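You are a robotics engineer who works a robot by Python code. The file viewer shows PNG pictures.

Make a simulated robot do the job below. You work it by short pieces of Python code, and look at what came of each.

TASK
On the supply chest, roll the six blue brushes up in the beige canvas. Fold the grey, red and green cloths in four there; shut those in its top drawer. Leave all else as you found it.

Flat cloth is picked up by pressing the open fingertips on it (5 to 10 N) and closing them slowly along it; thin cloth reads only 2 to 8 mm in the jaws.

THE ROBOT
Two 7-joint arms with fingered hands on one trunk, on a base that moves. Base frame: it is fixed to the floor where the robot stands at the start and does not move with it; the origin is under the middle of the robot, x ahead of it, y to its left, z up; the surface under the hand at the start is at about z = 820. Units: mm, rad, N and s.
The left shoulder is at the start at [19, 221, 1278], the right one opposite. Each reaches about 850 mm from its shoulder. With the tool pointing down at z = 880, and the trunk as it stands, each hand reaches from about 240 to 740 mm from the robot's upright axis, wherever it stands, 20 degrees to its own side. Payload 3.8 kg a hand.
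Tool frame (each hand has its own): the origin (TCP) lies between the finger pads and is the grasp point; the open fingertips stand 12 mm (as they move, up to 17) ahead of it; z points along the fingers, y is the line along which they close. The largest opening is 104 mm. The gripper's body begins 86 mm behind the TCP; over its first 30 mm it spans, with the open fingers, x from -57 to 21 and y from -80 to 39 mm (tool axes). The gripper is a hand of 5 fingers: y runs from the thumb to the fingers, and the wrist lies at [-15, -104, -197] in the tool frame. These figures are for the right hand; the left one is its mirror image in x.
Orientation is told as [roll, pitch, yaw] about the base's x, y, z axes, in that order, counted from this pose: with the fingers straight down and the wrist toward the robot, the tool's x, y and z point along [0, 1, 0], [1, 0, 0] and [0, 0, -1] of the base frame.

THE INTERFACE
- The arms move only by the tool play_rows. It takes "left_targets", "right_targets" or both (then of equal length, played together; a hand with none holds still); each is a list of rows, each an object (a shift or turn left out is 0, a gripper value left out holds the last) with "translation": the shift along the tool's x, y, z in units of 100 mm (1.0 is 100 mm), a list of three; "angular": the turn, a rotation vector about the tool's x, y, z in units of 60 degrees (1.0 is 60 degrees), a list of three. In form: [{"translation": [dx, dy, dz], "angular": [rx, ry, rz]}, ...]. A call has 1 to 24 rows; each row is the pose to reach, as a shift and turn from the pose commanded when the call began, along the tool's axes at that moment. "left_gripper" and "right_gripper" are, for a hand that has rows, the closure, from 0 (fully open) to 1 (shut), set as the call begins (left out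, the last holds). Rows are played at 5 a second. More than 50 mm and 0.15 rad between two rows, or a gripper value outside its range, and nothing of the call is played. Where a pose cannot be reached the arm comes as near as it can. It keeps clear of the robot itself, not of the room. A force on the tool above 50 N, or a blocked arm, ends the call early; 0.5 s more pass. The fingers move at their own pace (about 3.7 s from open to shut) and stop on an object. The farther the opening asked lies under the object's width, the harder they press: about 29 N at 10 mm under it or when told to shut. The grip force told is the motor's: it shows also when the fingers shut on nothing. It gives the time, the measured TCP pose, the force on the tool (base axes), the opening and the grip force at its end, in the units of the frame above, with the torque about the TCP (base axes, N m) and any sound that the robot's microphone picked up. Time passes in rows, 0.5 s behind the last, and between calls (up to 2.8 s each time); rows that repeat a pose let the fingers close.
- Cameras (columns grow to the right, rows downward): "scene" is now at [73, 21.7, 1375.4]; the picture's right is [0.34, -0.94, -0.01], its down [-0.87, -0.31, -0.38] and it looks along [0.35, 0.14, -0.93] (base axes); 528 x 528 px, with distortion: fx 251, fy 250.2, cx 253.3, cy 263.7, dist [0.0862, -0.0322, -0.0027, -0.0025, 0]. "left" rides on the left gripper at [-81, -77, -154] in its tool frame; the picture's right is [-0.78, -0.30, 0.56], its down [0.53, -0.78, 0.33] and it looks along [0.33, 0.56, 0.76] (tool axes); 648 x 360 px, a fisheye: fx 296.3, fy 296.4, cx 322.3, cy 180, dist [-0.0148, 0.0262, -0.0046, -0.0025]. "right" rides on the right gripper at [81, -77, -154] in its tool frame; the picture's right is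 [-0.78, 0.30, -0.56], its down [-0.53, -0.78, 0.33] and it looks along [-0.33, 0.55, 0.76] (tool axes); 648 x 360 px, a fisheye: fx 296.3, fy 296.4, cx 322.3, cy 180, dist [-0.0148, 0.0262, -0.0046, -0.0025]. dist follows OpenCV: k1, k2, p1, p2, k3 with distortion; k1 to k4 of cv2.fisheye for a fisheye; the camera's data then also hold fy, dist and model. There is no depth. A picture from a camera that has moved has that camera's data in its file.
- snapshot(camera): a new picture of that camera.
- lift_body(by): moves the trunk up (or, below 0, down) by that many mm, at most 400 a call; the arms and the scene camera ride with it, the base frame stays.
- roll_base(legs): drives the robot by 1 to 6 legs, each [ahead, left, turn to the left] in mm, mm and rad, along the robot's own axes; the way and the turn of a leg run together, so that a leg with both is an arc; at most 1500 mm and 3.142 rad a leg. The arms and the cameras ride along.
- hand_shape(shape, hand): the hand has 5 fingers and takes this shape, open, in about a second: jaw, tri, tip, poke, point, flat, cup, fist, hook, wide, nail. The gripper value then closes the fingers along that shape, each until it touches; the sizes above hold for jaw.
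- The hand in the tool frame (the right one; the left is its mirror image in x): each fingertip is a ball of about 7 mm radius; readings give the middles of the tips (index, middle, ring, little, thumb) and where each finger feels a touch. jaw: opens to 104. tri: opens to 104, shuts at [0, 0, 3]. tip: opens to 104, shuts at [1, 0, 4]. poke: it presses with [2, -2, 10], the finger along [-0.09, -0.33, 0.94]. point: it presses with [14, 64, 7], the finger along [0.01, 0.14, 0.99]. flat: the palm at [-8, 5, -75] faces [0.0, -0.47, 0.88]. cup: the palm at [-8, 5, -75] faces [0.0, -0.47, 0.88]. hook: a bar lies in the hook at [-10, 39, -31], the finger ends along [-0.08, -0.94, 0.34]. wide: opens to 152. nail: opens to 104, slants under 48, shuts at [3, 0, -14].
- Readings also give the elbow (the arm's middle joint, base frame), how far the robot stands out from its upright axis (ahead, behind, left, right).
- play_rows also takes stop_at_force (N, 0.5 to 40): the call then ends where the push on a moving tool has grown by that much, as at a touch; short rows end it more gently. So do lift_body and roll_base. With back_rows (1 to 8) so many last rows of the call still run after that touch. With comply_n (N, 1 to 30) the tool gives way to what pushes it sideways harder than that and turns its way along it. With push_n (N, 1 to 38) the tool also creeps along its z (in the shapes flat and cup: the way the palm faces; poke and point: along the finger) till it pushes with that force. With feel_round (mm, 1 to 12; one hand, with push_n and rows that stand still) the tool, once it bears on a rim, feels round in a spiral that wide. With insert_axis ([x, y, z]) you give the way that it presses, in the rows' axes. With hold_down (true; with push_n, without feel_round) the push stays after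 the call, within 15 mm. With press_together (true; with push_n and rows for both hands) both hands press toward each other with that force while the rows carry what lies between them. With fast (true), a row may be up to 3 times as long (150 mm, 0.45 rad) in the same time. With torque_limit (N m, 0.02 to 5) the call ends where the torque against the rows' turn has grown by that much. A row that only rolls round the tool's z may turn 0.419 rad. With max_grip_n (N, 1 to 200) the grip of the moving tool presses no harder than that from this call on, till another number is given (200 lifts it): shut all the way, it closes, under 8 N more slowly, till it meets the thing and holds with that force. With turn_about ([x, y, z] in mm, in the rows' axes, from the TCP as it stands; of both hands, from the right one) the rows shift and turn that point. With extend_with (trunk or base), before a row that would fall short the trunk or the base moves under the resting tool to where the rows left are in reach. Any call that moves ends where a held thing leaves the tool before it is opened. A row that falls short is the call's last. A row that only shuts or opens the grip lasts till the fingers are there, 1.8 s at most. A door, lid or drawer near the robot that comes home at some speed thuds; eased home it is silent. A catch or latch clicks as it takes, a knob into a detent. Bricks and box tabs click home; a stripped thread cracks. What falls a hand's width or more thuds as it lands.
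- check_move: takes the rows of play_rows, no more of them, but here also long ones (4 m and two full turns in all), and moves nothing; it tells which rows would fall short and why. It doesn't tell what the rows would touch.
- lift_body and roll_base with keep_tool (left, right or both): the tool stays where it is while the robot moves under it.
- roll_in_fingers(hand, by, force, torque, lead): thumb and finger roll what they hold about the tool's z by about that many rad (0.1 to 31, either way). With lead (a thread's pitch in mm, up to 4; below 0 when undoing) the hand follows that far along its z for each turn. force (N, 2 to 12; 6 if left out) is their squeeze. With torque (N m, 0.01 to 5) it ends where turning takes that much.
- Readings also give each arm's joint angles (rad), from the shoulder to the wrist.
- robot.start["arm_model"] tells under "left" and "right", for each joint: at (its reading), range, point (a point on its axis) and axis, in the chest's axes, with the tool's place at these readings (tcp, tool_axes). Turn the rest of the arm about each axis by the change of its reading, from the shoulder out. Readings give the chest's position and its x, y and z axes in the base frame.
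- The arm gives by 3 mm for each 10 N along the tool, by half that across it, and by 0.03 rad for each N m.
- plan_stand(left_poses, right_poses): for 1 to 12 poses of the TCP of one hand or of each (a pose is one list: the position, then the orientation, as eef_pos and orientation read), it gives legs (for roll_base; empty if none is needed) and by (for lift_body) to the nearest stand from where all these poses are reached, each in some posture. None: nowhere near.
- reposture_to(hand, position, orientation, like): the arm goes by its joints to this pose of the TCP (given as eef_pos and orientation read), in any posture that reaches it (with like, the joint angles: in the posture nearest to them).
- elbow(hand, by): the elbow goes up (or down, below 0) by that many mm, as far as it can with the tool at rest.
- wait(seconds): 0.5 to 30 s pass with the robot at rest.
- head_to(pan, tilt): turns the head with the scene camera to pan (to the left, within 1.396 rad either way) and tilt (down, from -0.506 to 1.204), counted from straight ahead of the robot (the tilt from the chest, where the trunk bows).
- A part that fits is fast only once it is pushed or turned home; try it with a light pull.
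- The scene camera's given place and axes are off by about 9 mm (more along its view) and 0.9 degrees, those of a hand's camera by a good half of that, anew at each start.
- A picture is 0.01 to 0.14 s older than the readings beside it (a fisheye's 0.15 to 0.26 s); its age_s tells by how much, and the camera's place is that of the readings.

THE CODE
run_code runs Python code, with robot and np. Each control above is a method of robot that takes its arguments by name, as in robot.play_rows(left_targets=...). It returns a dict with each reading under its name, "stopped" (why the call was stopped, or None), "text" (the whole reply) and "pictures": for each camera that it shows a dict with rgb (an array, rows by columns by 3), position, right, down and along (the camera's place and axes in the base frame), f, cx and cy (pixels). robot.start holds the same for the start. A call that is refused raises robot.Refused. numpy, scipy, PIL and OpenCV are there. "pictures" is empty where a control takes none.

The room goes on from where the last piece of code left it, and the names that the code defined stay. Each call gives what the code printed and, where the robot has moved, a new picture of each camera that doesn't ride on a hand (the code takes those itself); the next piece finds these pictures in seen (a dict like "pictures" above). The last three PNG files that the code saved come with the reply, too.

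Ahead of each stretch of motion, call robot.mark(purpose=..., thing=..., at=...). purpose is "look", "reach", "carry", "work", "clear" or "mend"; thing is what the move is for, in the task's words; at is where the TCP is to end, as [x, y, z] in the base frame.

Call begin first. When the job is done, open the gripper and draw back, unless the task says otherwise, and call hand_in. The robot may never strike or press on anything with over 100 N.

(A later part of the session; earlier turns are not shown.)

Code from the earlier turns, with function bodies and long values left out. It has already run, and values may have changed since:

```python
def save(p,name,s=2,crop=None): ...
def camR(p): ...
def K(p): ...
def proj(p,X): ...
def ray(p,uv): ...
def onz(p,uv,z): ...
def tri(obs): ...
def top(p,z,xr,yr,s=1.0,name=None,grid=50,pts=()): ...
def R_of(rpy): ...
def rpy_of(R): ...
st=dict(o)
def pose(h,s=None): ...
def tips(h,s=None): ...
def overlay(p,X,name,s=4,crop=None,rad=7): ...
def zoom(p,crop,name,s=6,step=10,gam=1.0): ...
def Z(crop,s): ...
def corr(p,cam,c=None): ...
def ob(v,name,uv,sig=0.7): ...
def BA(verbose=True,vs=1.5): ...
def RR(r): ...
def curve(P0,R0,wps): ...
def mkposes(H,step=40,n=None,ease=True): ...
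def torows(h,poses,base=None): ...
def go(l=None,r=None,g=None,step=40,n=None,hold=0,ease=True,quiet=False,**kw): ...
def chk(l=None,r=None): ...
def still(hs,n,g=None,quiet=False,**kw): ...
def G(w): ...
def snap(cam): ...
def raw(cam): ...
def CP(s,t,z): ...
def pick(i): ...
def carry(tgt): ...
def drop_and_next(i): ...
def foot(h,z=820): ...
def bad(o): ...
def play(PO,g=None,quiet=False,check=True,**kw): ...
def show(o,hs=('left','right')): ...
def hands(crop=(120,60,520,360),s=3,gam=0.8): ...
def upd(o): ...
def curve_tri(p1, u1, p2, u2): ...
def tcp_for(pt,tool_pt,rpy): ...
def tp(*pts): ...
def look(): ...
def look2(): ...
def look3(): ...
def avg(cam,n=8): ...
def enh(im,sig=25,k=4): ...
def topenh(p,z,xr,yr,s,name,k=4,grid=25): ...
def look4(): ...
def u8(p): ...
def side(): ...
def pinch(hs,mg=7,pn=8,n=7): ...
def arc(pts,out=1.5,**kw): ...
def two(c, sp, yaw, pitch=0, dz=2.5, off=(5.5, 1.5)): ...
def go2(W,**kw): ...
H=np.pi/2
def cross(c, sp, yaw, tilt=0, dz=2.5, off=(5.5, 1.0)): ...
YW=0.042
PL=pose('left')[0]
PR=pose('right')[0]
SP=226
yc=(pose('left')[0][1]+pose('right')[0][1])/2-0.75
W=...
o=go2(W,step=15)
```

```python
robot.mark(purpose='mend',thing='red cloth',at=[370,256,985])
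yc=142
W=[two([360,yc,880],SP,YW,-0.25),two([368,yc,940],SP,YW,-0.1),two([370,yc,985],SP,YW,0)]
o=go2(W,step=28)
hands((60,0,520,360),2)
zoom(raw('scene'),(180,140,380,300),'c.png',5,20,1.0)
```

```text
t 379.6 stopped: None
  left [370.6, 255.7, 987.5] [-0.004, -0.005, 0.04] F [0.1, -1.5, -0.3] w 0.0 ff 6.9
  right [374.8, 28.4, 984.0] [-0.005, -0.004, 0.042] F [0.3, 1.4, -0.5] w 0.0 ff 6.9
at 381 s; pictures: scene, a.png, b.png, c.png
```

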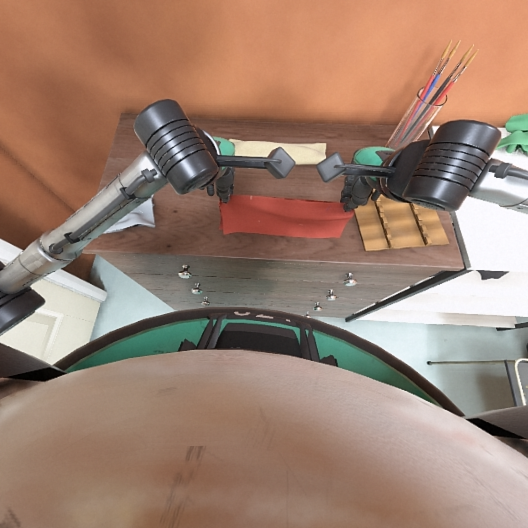

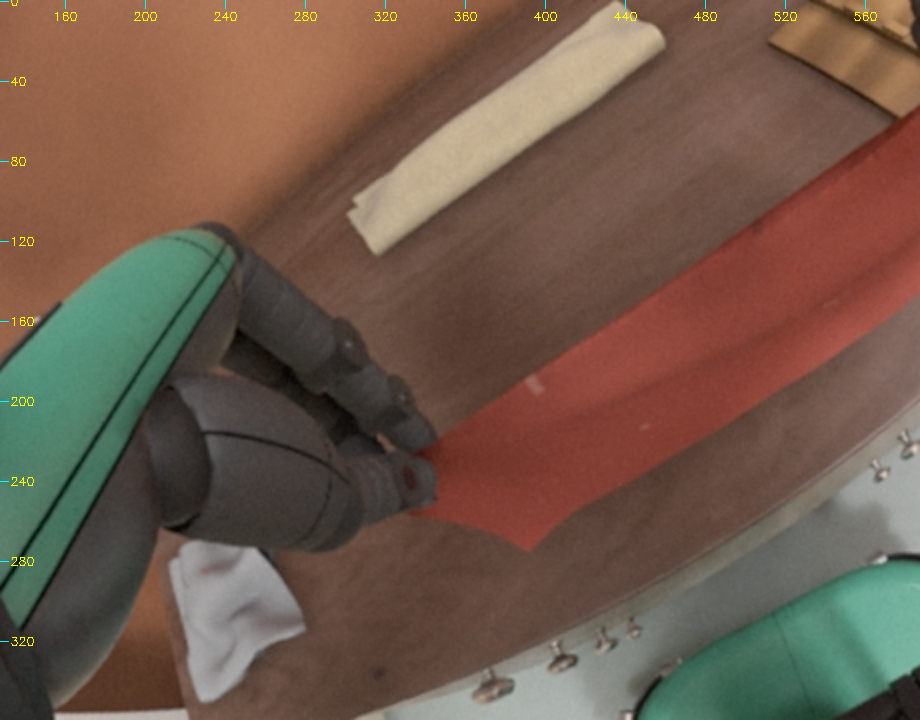

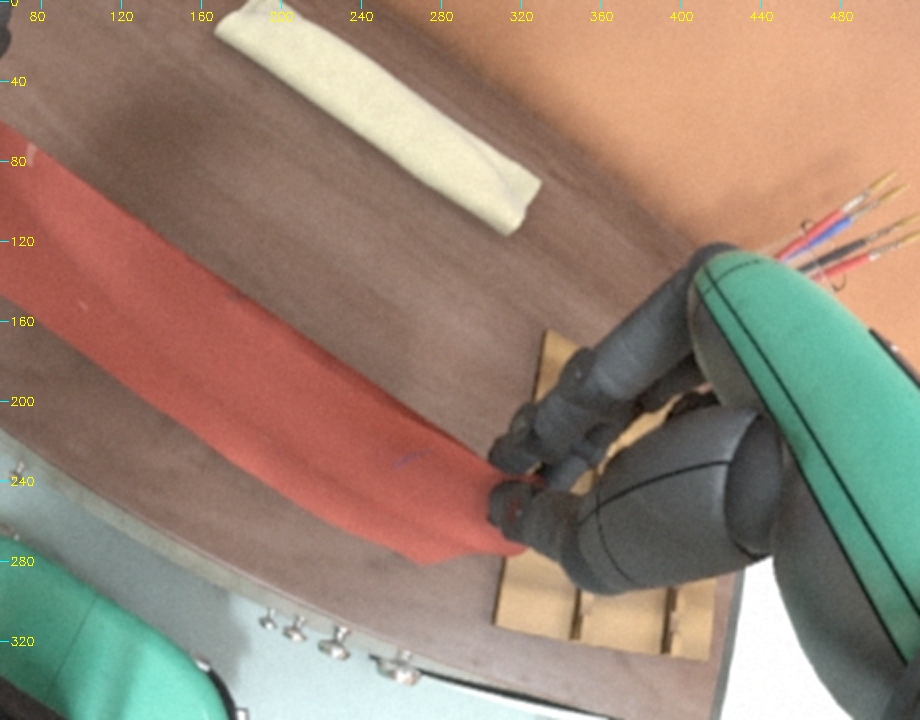

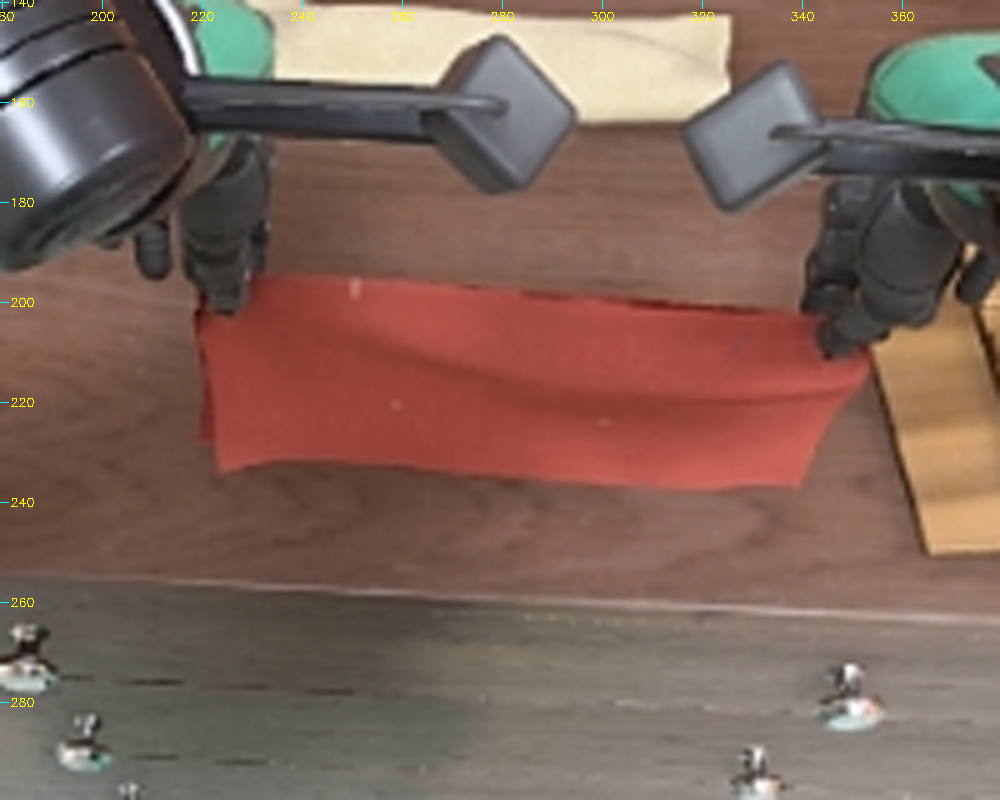

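```python
S=snap('scene'); L=snap('left'); R_=snap('right')
print(tri([(S,(223.1,233.9)),(L,(392,274.5))]))
print(tri([(S,(339.5,236.7)),(R_,(269.5,281.5))]))
print(tri([(S,(300.3,223.5)),(L,(542,151.5))]), tri([(S,(258.7,220.3)),(L,(450,213)),(R_,(100.5,152.5))]))
```

```text
(array([352.657, 271.741, 848.636]), [0.9955726619794599, 0.9955726619796291])
(array([359.396,   8.082, 878.006]), [0.12033633520335692, 0.1203363352033987])
(array([367.08 ,  98.467, 906.358]), [2.022496804129301, 2.0224968041293843]) (array([363.884, 189.359, 905.906]), [0.4004487283714561, 1.577063408034529, 1.1972074332315699])
at 384 s; pictures: none, as the robot has not moved
```

```python
robot.mark(purpose='work',thing='fold the red cloth in half',at=[505,262,840])
SP=225
W=[two([368,yc,968],SP,YW),two([385,yc+1,944],SP,YW,0.04),two([414,yc+2,920],SP,YW,0.1),two([462,yc+4,876],SP,YW,0.25),two([494,yc+5,847],SP,YW,0.4),two([508,yc+6,838],SP,YW,0.45)]
o=go2(W,step=14)
hands((60,0,520,360),2)
top(snap('scene'),824,(330,600),(-20,320),3.2,'c.png',grid=25)
```

```text
t 388.7 stopped: None
  left [508.3, 262.6, 841.2] [0.007, 0.452, 0.044] F [0.0, -1.2, -0.2] w 0.0 ff 7.4
  right [512.6, 36.1, 838.5] [0.005, 0.45, 0.049] F [0.3, 1.4, 0.7] w 0.0 ff 7.0
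at 389 s; pictures: scene, a.png, b.png, c.png
```

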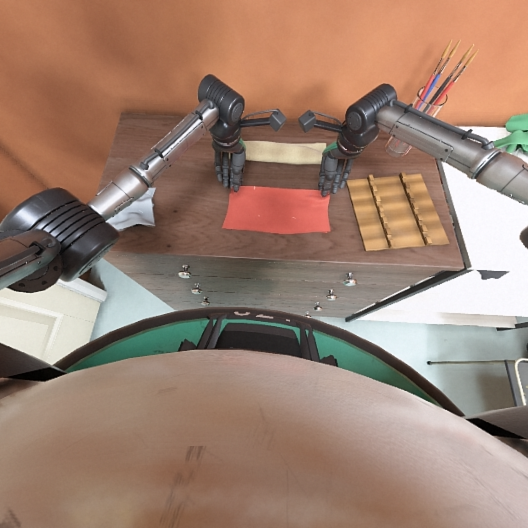

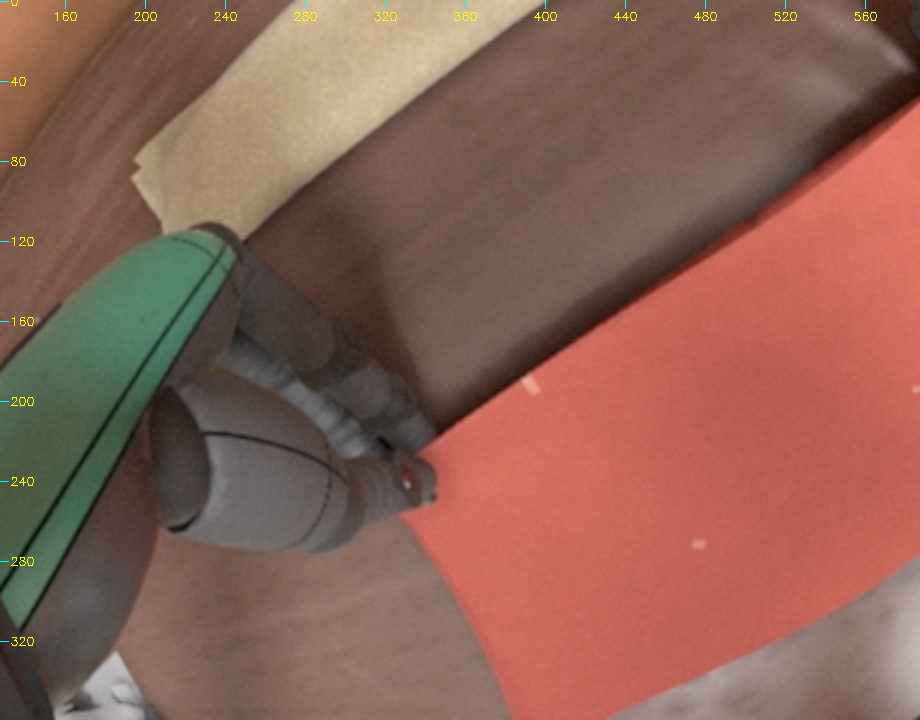

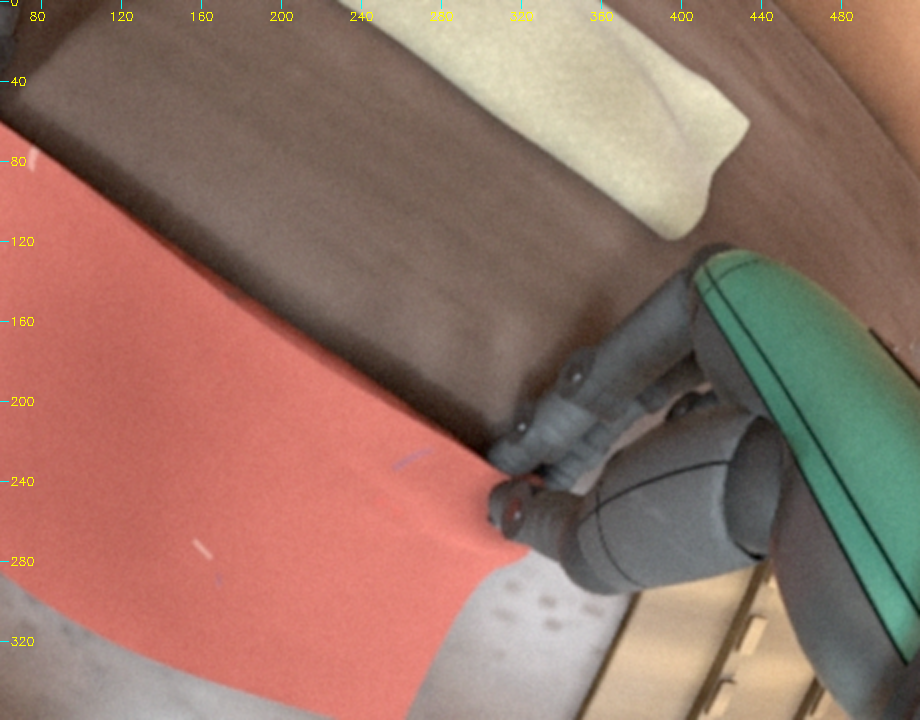

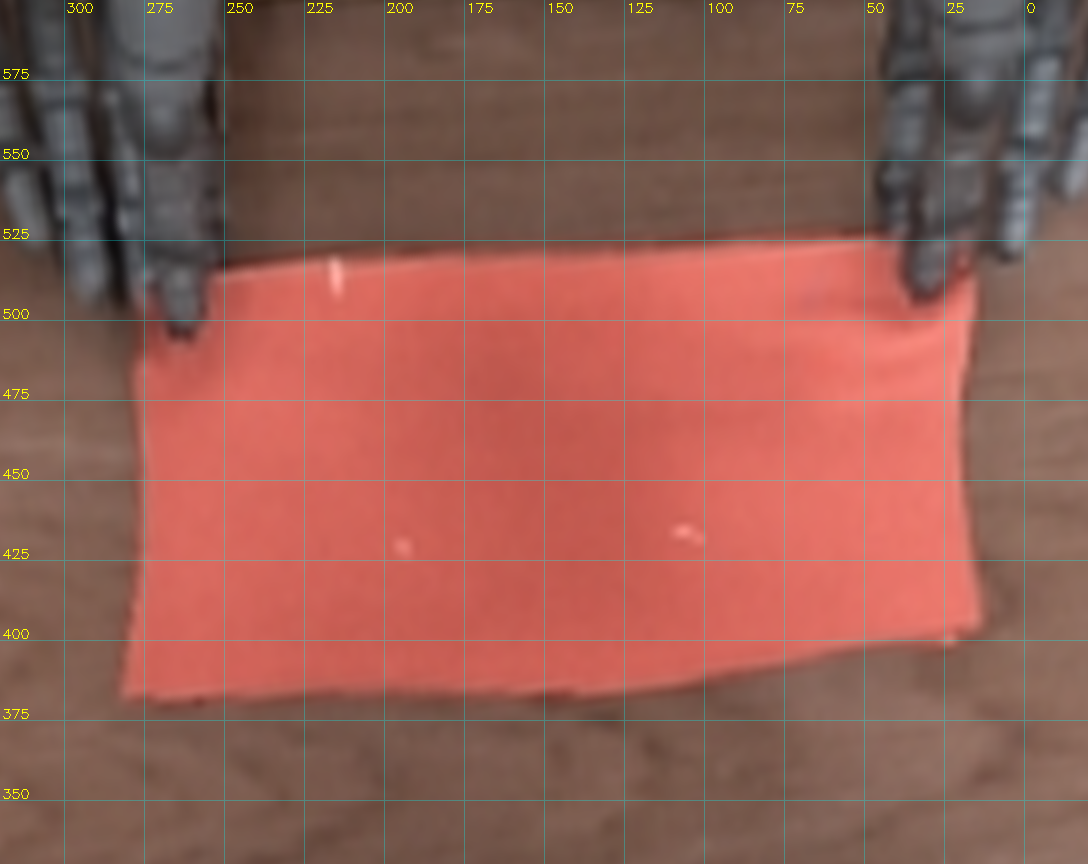

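```python
robot.mark(purpose='clear',thing='red cloth',at=[520,262,880])
o=go2([two([515,yc+6,840],SP,YW,0.42),two([523,yc+7,843],SP,YW,0.36)],n=4,g=G(22),quiet=True)
o=go2([two([520,yc+7,878],SP+12,YW,0.15)],step=18,quiet=True)
S=avg('scene',4)
top(u8(S),824,(330,600),(-20,320),3.2,'c.png',grid=25)
print(st['left_torque'],st['right_torque'],st['left_force'],st['right_force'])
hands((60,0,520,360),2)
```

```text
[-0.01, 0.02, -0.01] [0.03, 0.05, 0.01] [0.4, 0.0, -0.5] [0.4, -0.1, -0.3]
at 391 s; pictures: scene, c.png, a.png, b.png
```

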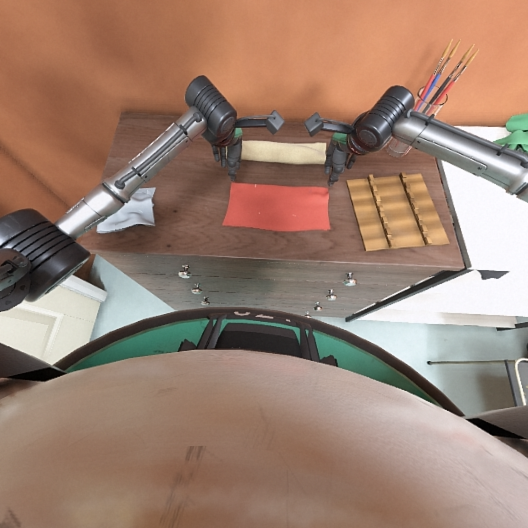

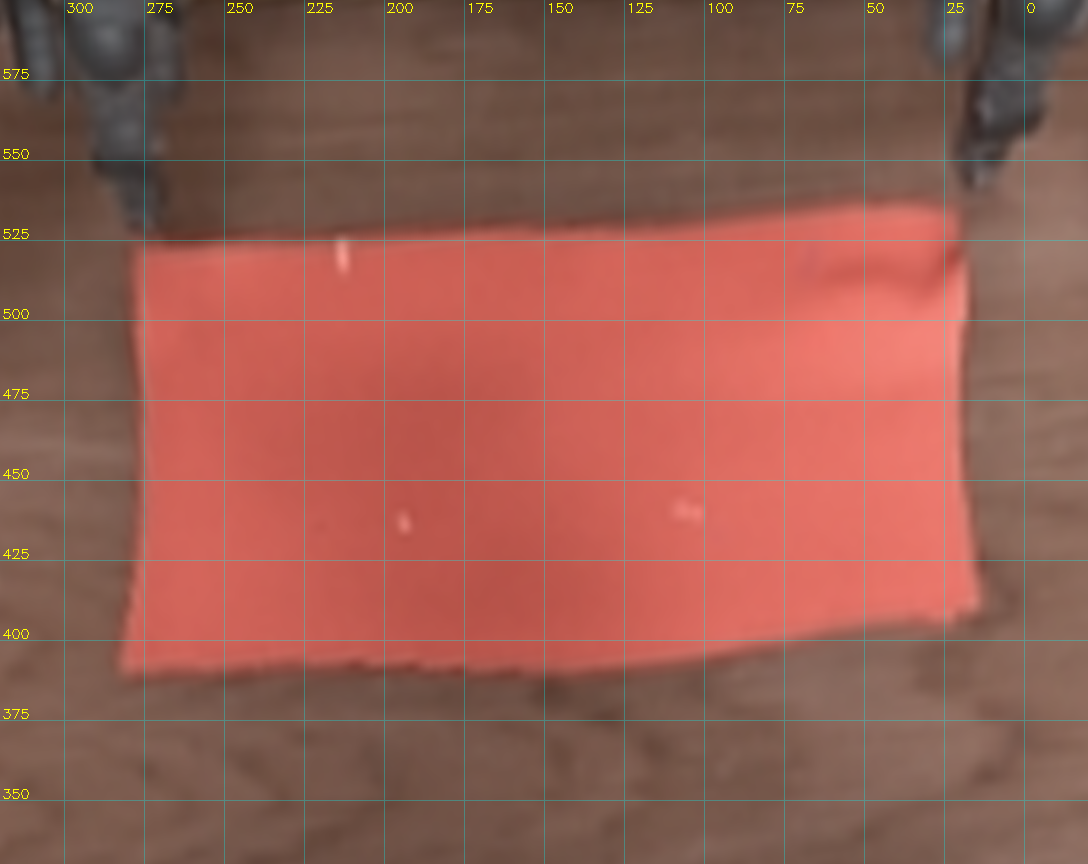

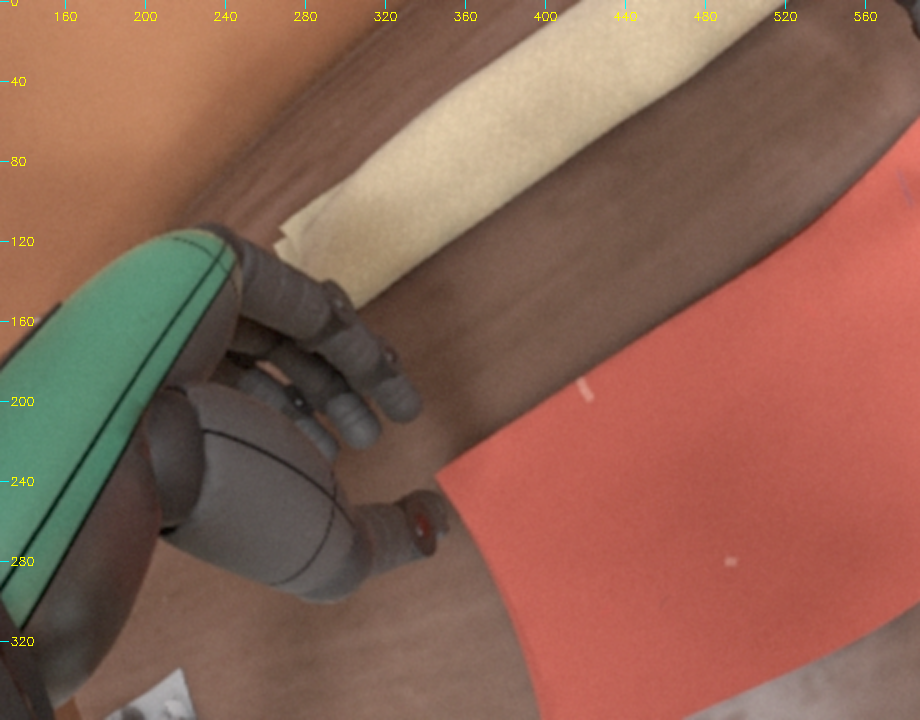

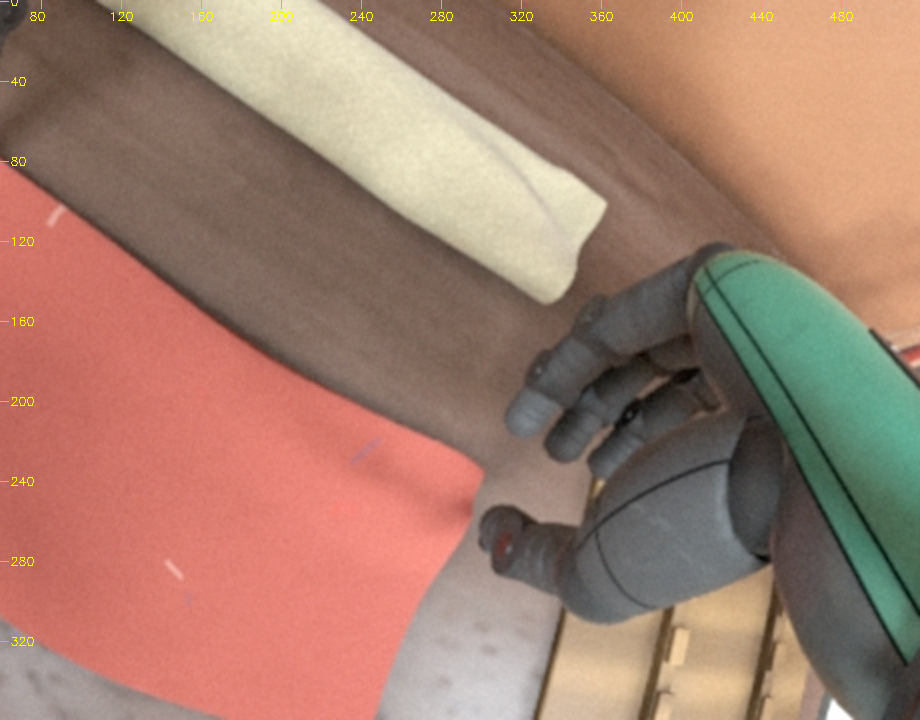

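```python
def cop(h,base):
    F=np.array(st.get(h+'_mean force',st[h+'_force']),float)-base[h][0]; F1=np.array(st[h+'_force'],float)-base[h][0]; M=np.array(st[h+'_torque'],float)-base[h][1]
    rz=-0.011; r=np.array([(rz*F1[0]-M[1])/F1[2],(M[0]+rz*F1[1])/F1[2],0])*1000
    R=pose(h)[1]; return float(r@R[:,1]),float(r@R[:,0]),F1[2]
def baseline(hs): return {h:(np.array(st[h+'_force'],float),np.array(st[h+'_torque'],float)) for h in hs}
from scipy.spatial.transform import Rotation as Rot
def pinch2(hs,base,pn=7,mg=7,n=7,target=7,close=True):
    still(hs,4,push_n=pn,quiet=True)
    PO={}
    for h in hs:
        cy,cx,fz=cop(h,base); dp=float(np.clip(-(cy-target)*0.0011,-0.03,0.03))
        print(h,'z',st[h+'_eef_pos'][2],'cop y %.0f x %.0f Fz %.1f dpitch %.3f'%(cy,cx,fz,dp))
        P,R=pose(h); R2=Rot.from_rotvec(R[:,0]*dp).as_matrix()@R
        PO[h]=[(P,R2)]*n
    return play(PO,g=1,push_n=pn,max_grip_n=mg)
# sign check: positive dp must lower the fingers
R=R_of([0,0,0]); print((Rot.from_rotvec(R[:,0]*0.1).as_matrix()@R)[:,1], R_of([0,0.1,0])[:,1])
Y2=0.05
robot.mark(purpose='reach',thing='red cloth',at=[510,147,836])
o=go(l=[([515,265,888],[0,0,-0.7]),([510,205,882],[0,0,-H+Y2+0.1]),([510,146.5,866],[0,0,-H+Y2])],
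     r=[([470,35,890],[0,0,0.8]),([425,85,882],[0,0.01,H+Y2-0.1]),([416,141,866],[0,0.015,H+Y2])],g=G(40),step=35)
La=avg('left',3); Ra=avg('right',3)
top(u8(La),826,(370,560),(-10,310),3.6,'a.png',grid=20,pts=foot('left'))
top(u8(Ra),823,(370,560),(-10,310),3.6,'b.png',grid=20,pts=foot('right'))
```

```text
[ 0.995  0.    -0.1  ] [ 0.995  0.    -0.1  ]
t 395.5 stopped: None
  left [509.8, 146.6, 866.4] [0.005, 0.0, -1.515] F [0.3, 0.2, -0.6] w 39.3 ff 0.1
  right [415.5, 140.7, 866.1] [-0.002, 0.017, 1.621] F [0.5, -0.2, -0.6] w 41.2 ff 0.1
at 395 s; pictures: scene, a.png, b.png
```

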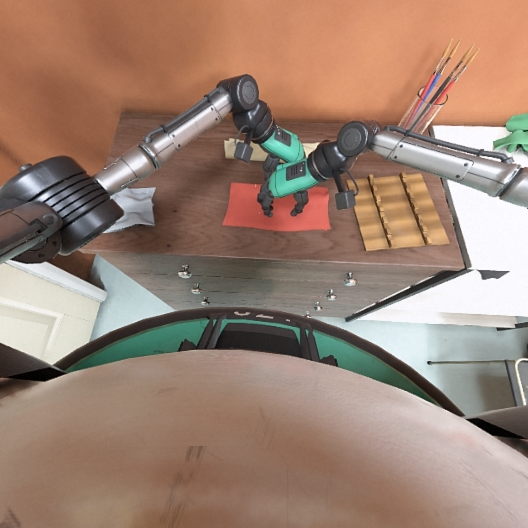

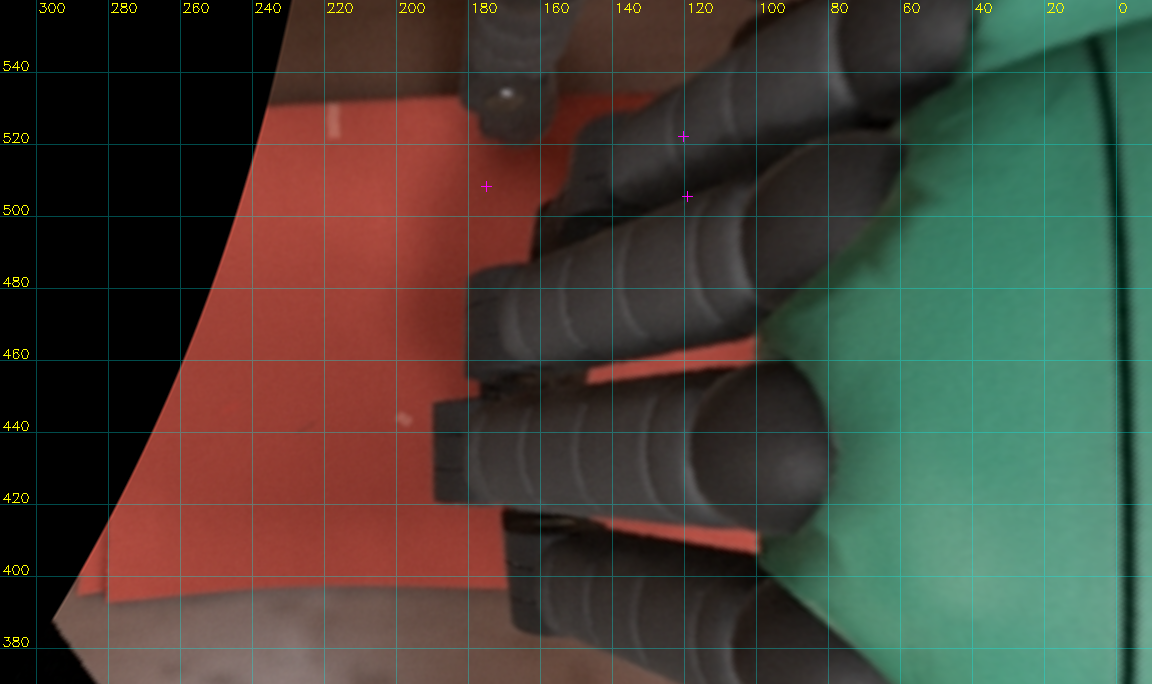

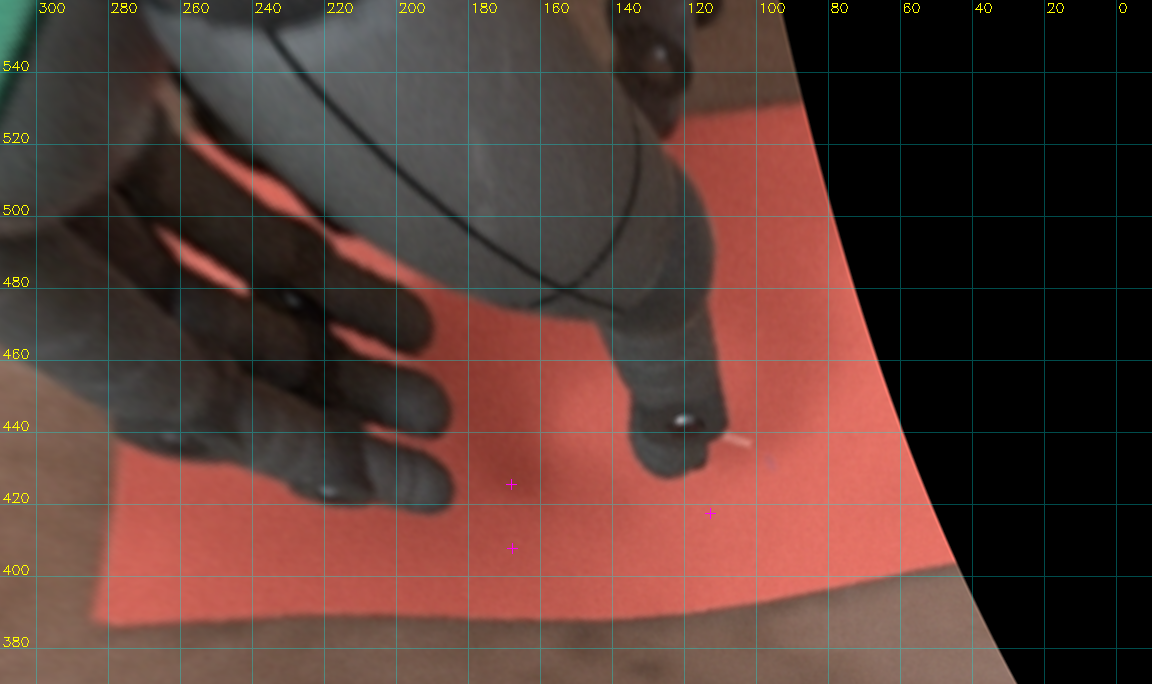

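```python
B=baseline(['left','right'])
Y2=0.04
o=go(l=[([512,149,837],[0,0,-H+Y2])],r=[([411,142.7,835],[0,0.005,H+Y2])],step=12,quiet=True)
pinch2(['left','right'],B)
hands((60,0,520,360),2)
top(snap('scene'),824,(330,600),(-20,320),3.2,'c.png',grid=25)
```

```text
left z 834.4 cop y -11 x 6 Fz 8.3 dpitch 0.020
right z 832.6 cop y -14 x 1 Fz 9.7 dpitch 0.023
t 399.8 stopped: None
  left [512.2, 147.1, 835.5] [0.004, 0.011, -1.532] F [-1.1, -2.4, 6.9] w 0.0 ff 5.5
  right [411.8, 144.5, 833.5] [-0.002, 0.018, 1.608] F [1.3, 1.7, 7.5] w 0.0 ff 0.0
  * left_mean force [0.01, -0.87, 7.07]
  * right_mean force [0.55, 1.58, 6.95]
at 400 s; pictures: scene, a.png, b.png, c.png
```

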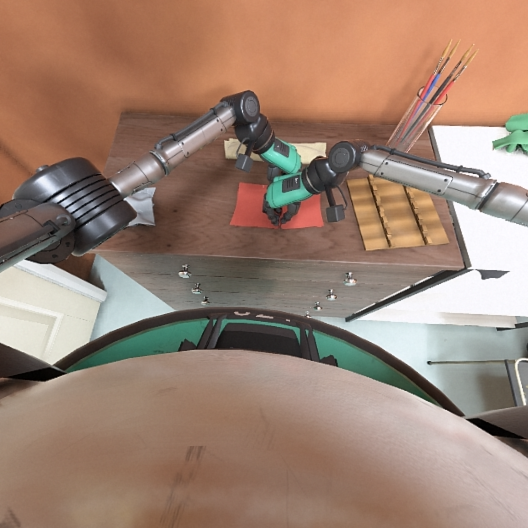

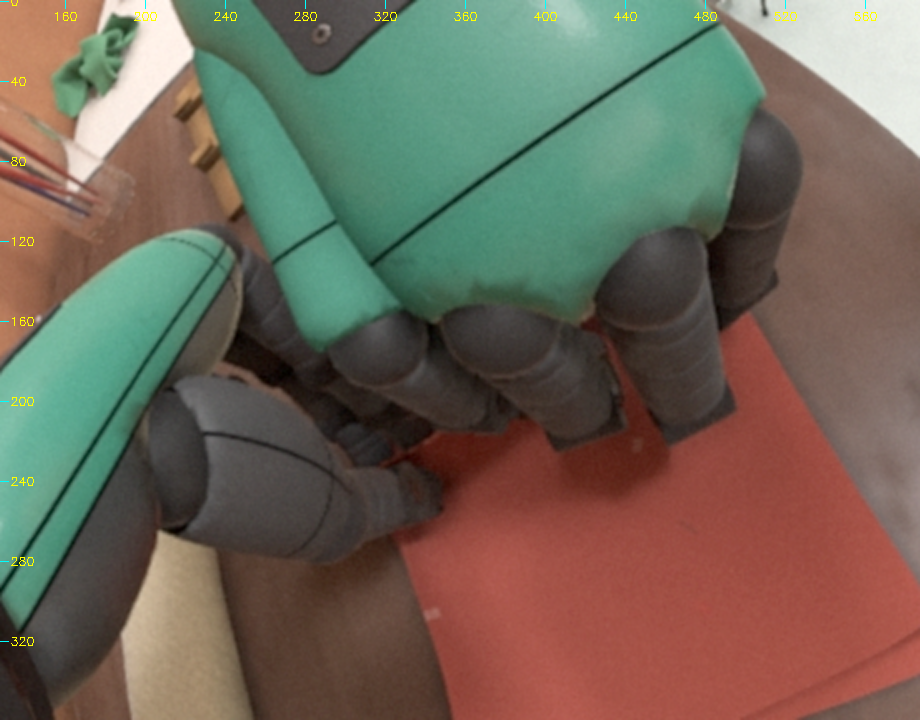

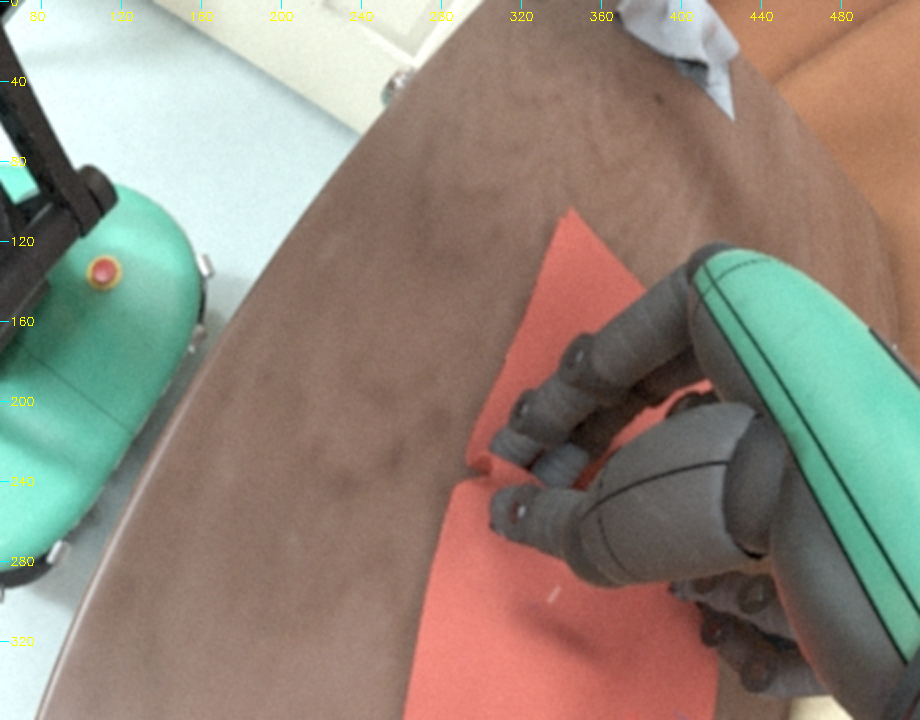

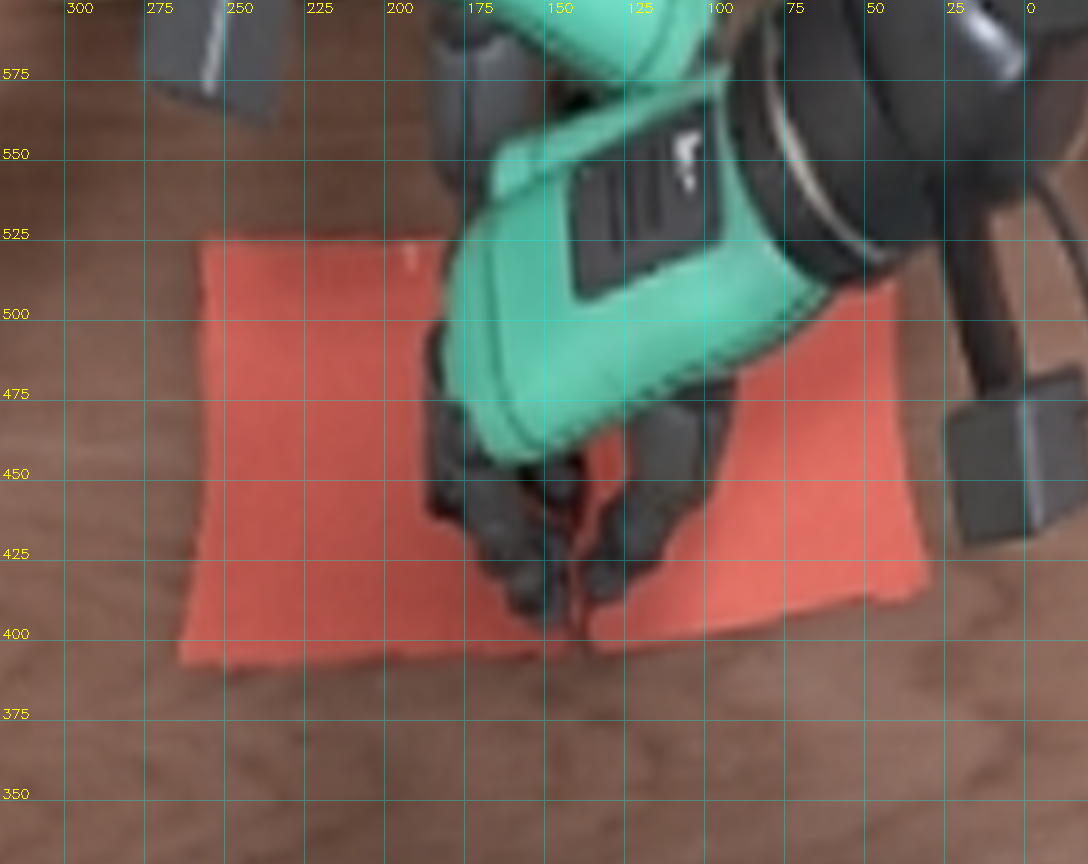

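```python
o=still(['left','right'],2,push_n=7)
PL=pose('left')[0]; PR=pose('right')[0]
robot.mark(purpose='work',thing='fold the red cloth in four',at=[440,415,840])
c0=(PL-[5.5,1,2.5]+PR)/2; SP2=np.linalg.norm((PL-[5.5,1,0]-PR)[:2])-1.5; Yc=np.arctan2(PL[1]-1-PR[1],PL[0]-5.5-PR[0]); print(c0,SP2,Yc)
def cross2(c,tilt=0,dyaw=0):
    uu=np.array([np.cos(Yc+dyaw),np.sin(Yc+dyaw),0]); c=np.array(c,float)
    return (c+uu*SP2/2+[5.5,1,2.5],[0,-tilt,-H+Y2+dyaw]),(c-uu*SP2/2,[0,tilt,H+Y2+dyaw])
o=go2([cross2([c0[0],c0[1],880]),cross2([c0[0]-4,c0[1]+4,945]),cross2([c0[0]-30,c0[1]+50,985])],step=28)
hands((60,0,520,360),2)
zoom(raw('scene'),(140,80,380,300),'c.png',4,20,1.0)
```

```text
t 401.0 stopped: None
  left [511.8, 148.1, 835.3] [0.002, 0.014, -1.531] F [-1.8, 0.2, 7.9] w 0.0 ff 6.7
  right [412.1, 143.5, 832.9] [-0.004, 0.021, 1.609] F [1.7, 0.1, 7.4] w 0.0 ff 7.3
  * left_mean force [-1.8, 0.14, 7.98]
  * right_mean force [1.77, 0.1, 7.42]
[459.2  145.3  832.85] 92.76876471026867 0.03819797163076377
t 403.1 stopped: None
  left [482.1, 199.2, 984.4] [0.002, 0.001, -1.534] F [-1.7, -0.5, -0.5] w 0.0 ff 7.4
  right [382.5, 193.5, 981.4] [0.011, 0.005, 1.611] F [2.0, 0.4, -0.8] w 0.0 ff 7.3
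at 404 s; pictures: scene, a.png, b.png, c.png
```

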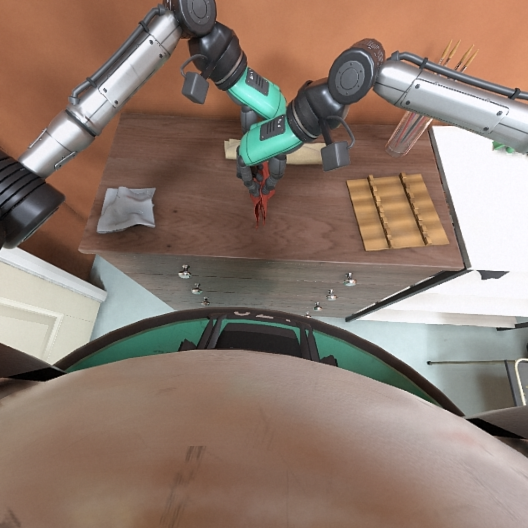

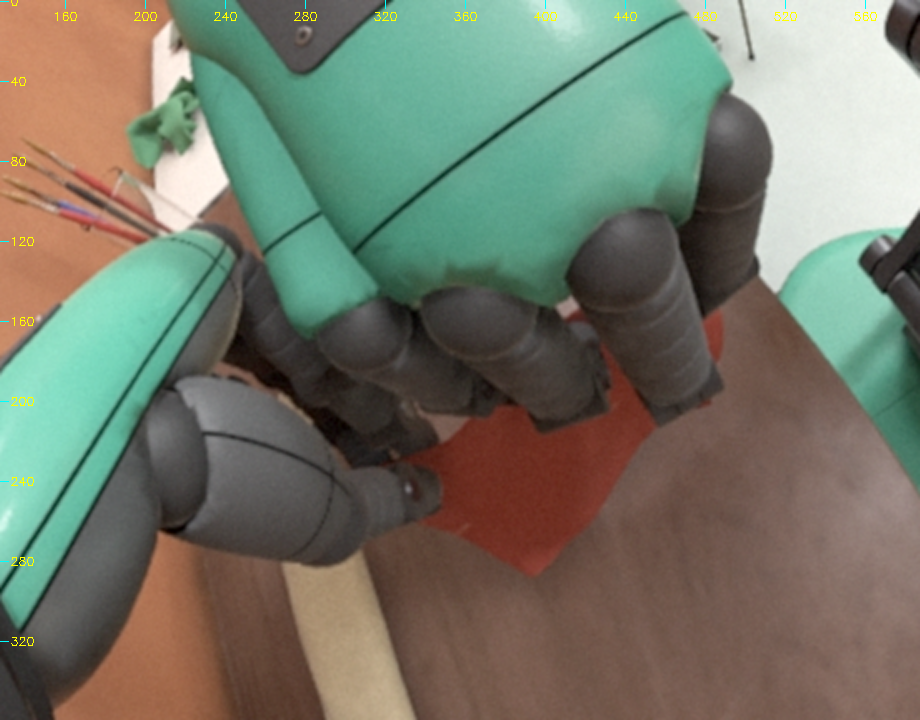

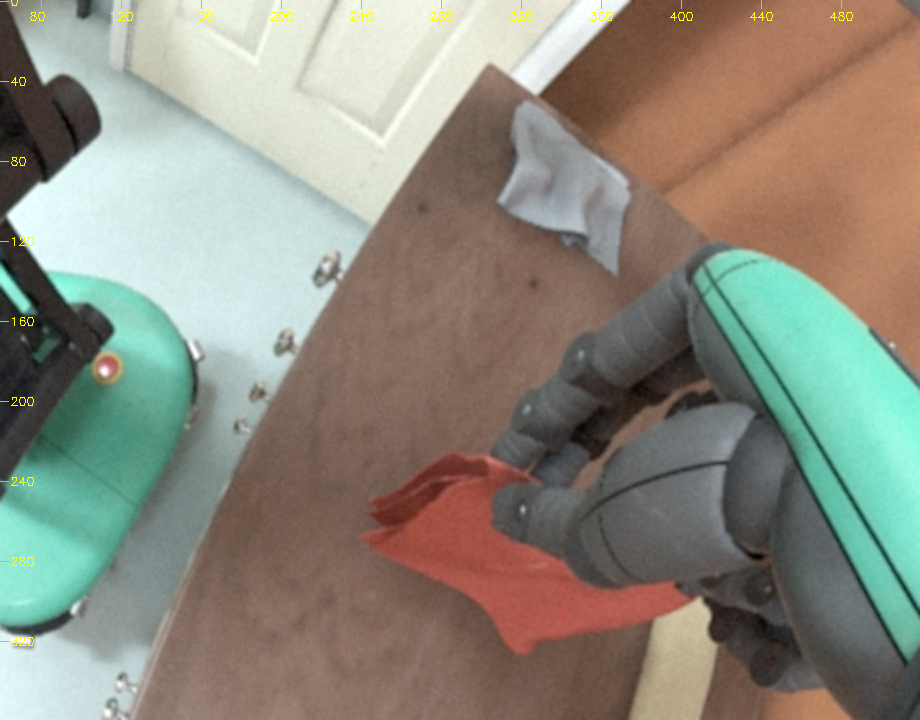

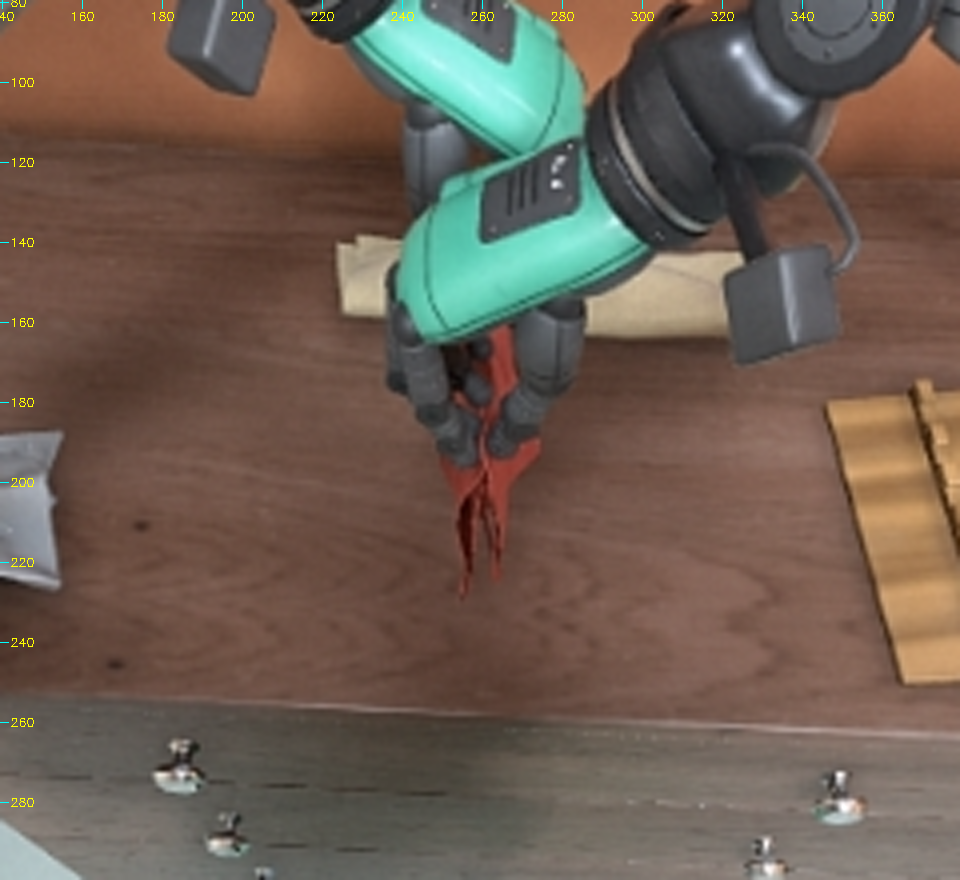

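```python
import inspect
print(pose('left'), pose('right'))
print(SP, SP2, Yc, Y2, YW)
p=snap('scene')
zoom(p,(100,100,420,420),'a.png',3)
hands()
```

```text
(array([482.1, 199.2, 984.4]), array([[ 0.999,  0.037,  0.002],
       [ 0.037, -0.999,  0.001],
       [ 0.002, -0.001, -1.   ]])) (array([382.5, 193.5, 981.4]), array([[-0.999, -0.04 , -0.011],
       [-0.04 ,  0.999, -0.005],
       [ 0.011, -0.005, -1.   ]]))
225 92.76876471026867 0.03819797163076377 0.04 0.042
at 405 s; pictures: a.png, b.png
```

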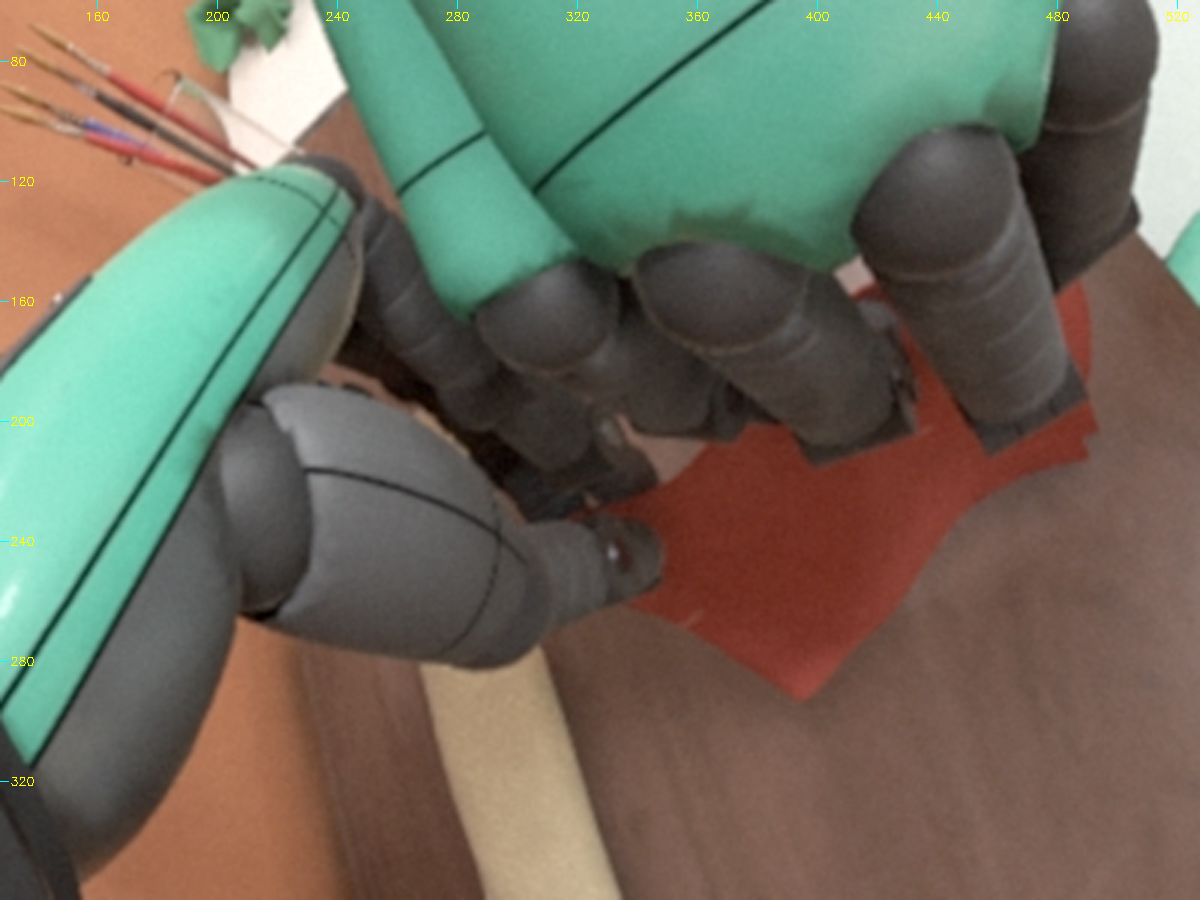

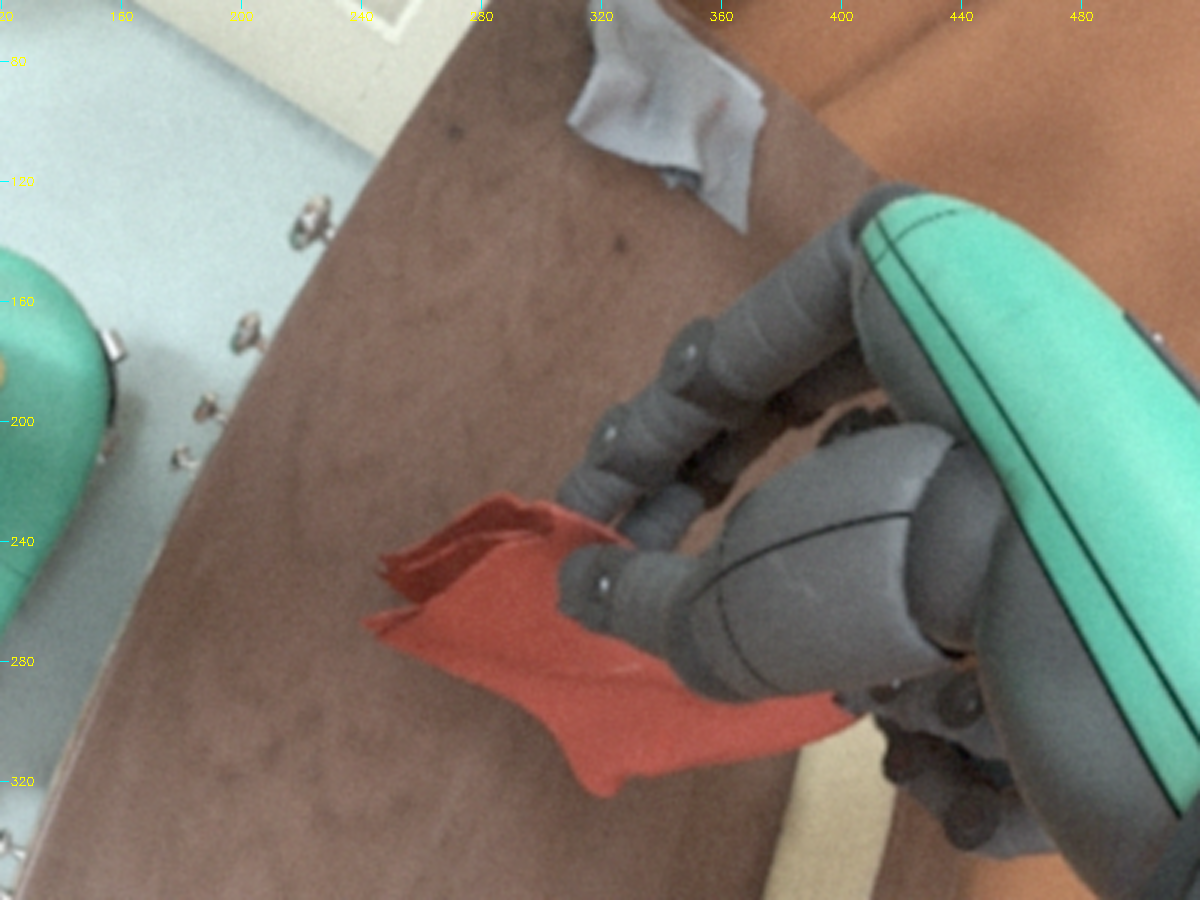

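```python
SP2=91.5
robot.mark(purpose='work',thing='red cloth',at=[352,406,838])
W=[cross2((415,245,972),0.02),cross2((402,275,955),0.03),cross2((400,292,937),0.04),cross2((399,318,917),0.05),cross2((397,365,874),0.06),cross2((396,395,848),0.06),cross2((395,406,840),0.06)]
o=go2(W,step=14)
p=avg('scene',4); p=u8(p)
top(p,825,(300,620),(180,620),2.2,'c.png')
hands()
```

```text
t 410.3 stopped: None
  left [445.4, 408.4, 842.4] [-0.009, -0.061, -1.532] F [0.0, -0.5, 0.0] w 0.0 ff 7.4
  right [349.7, 404.4, 839.7] [-0.005, 0.056, 1.613] F [0.6, -0.3, 0.8] w 0.0 ff 7.4
at 410 s; pictures: scene, c.png, a.png, b.png
```

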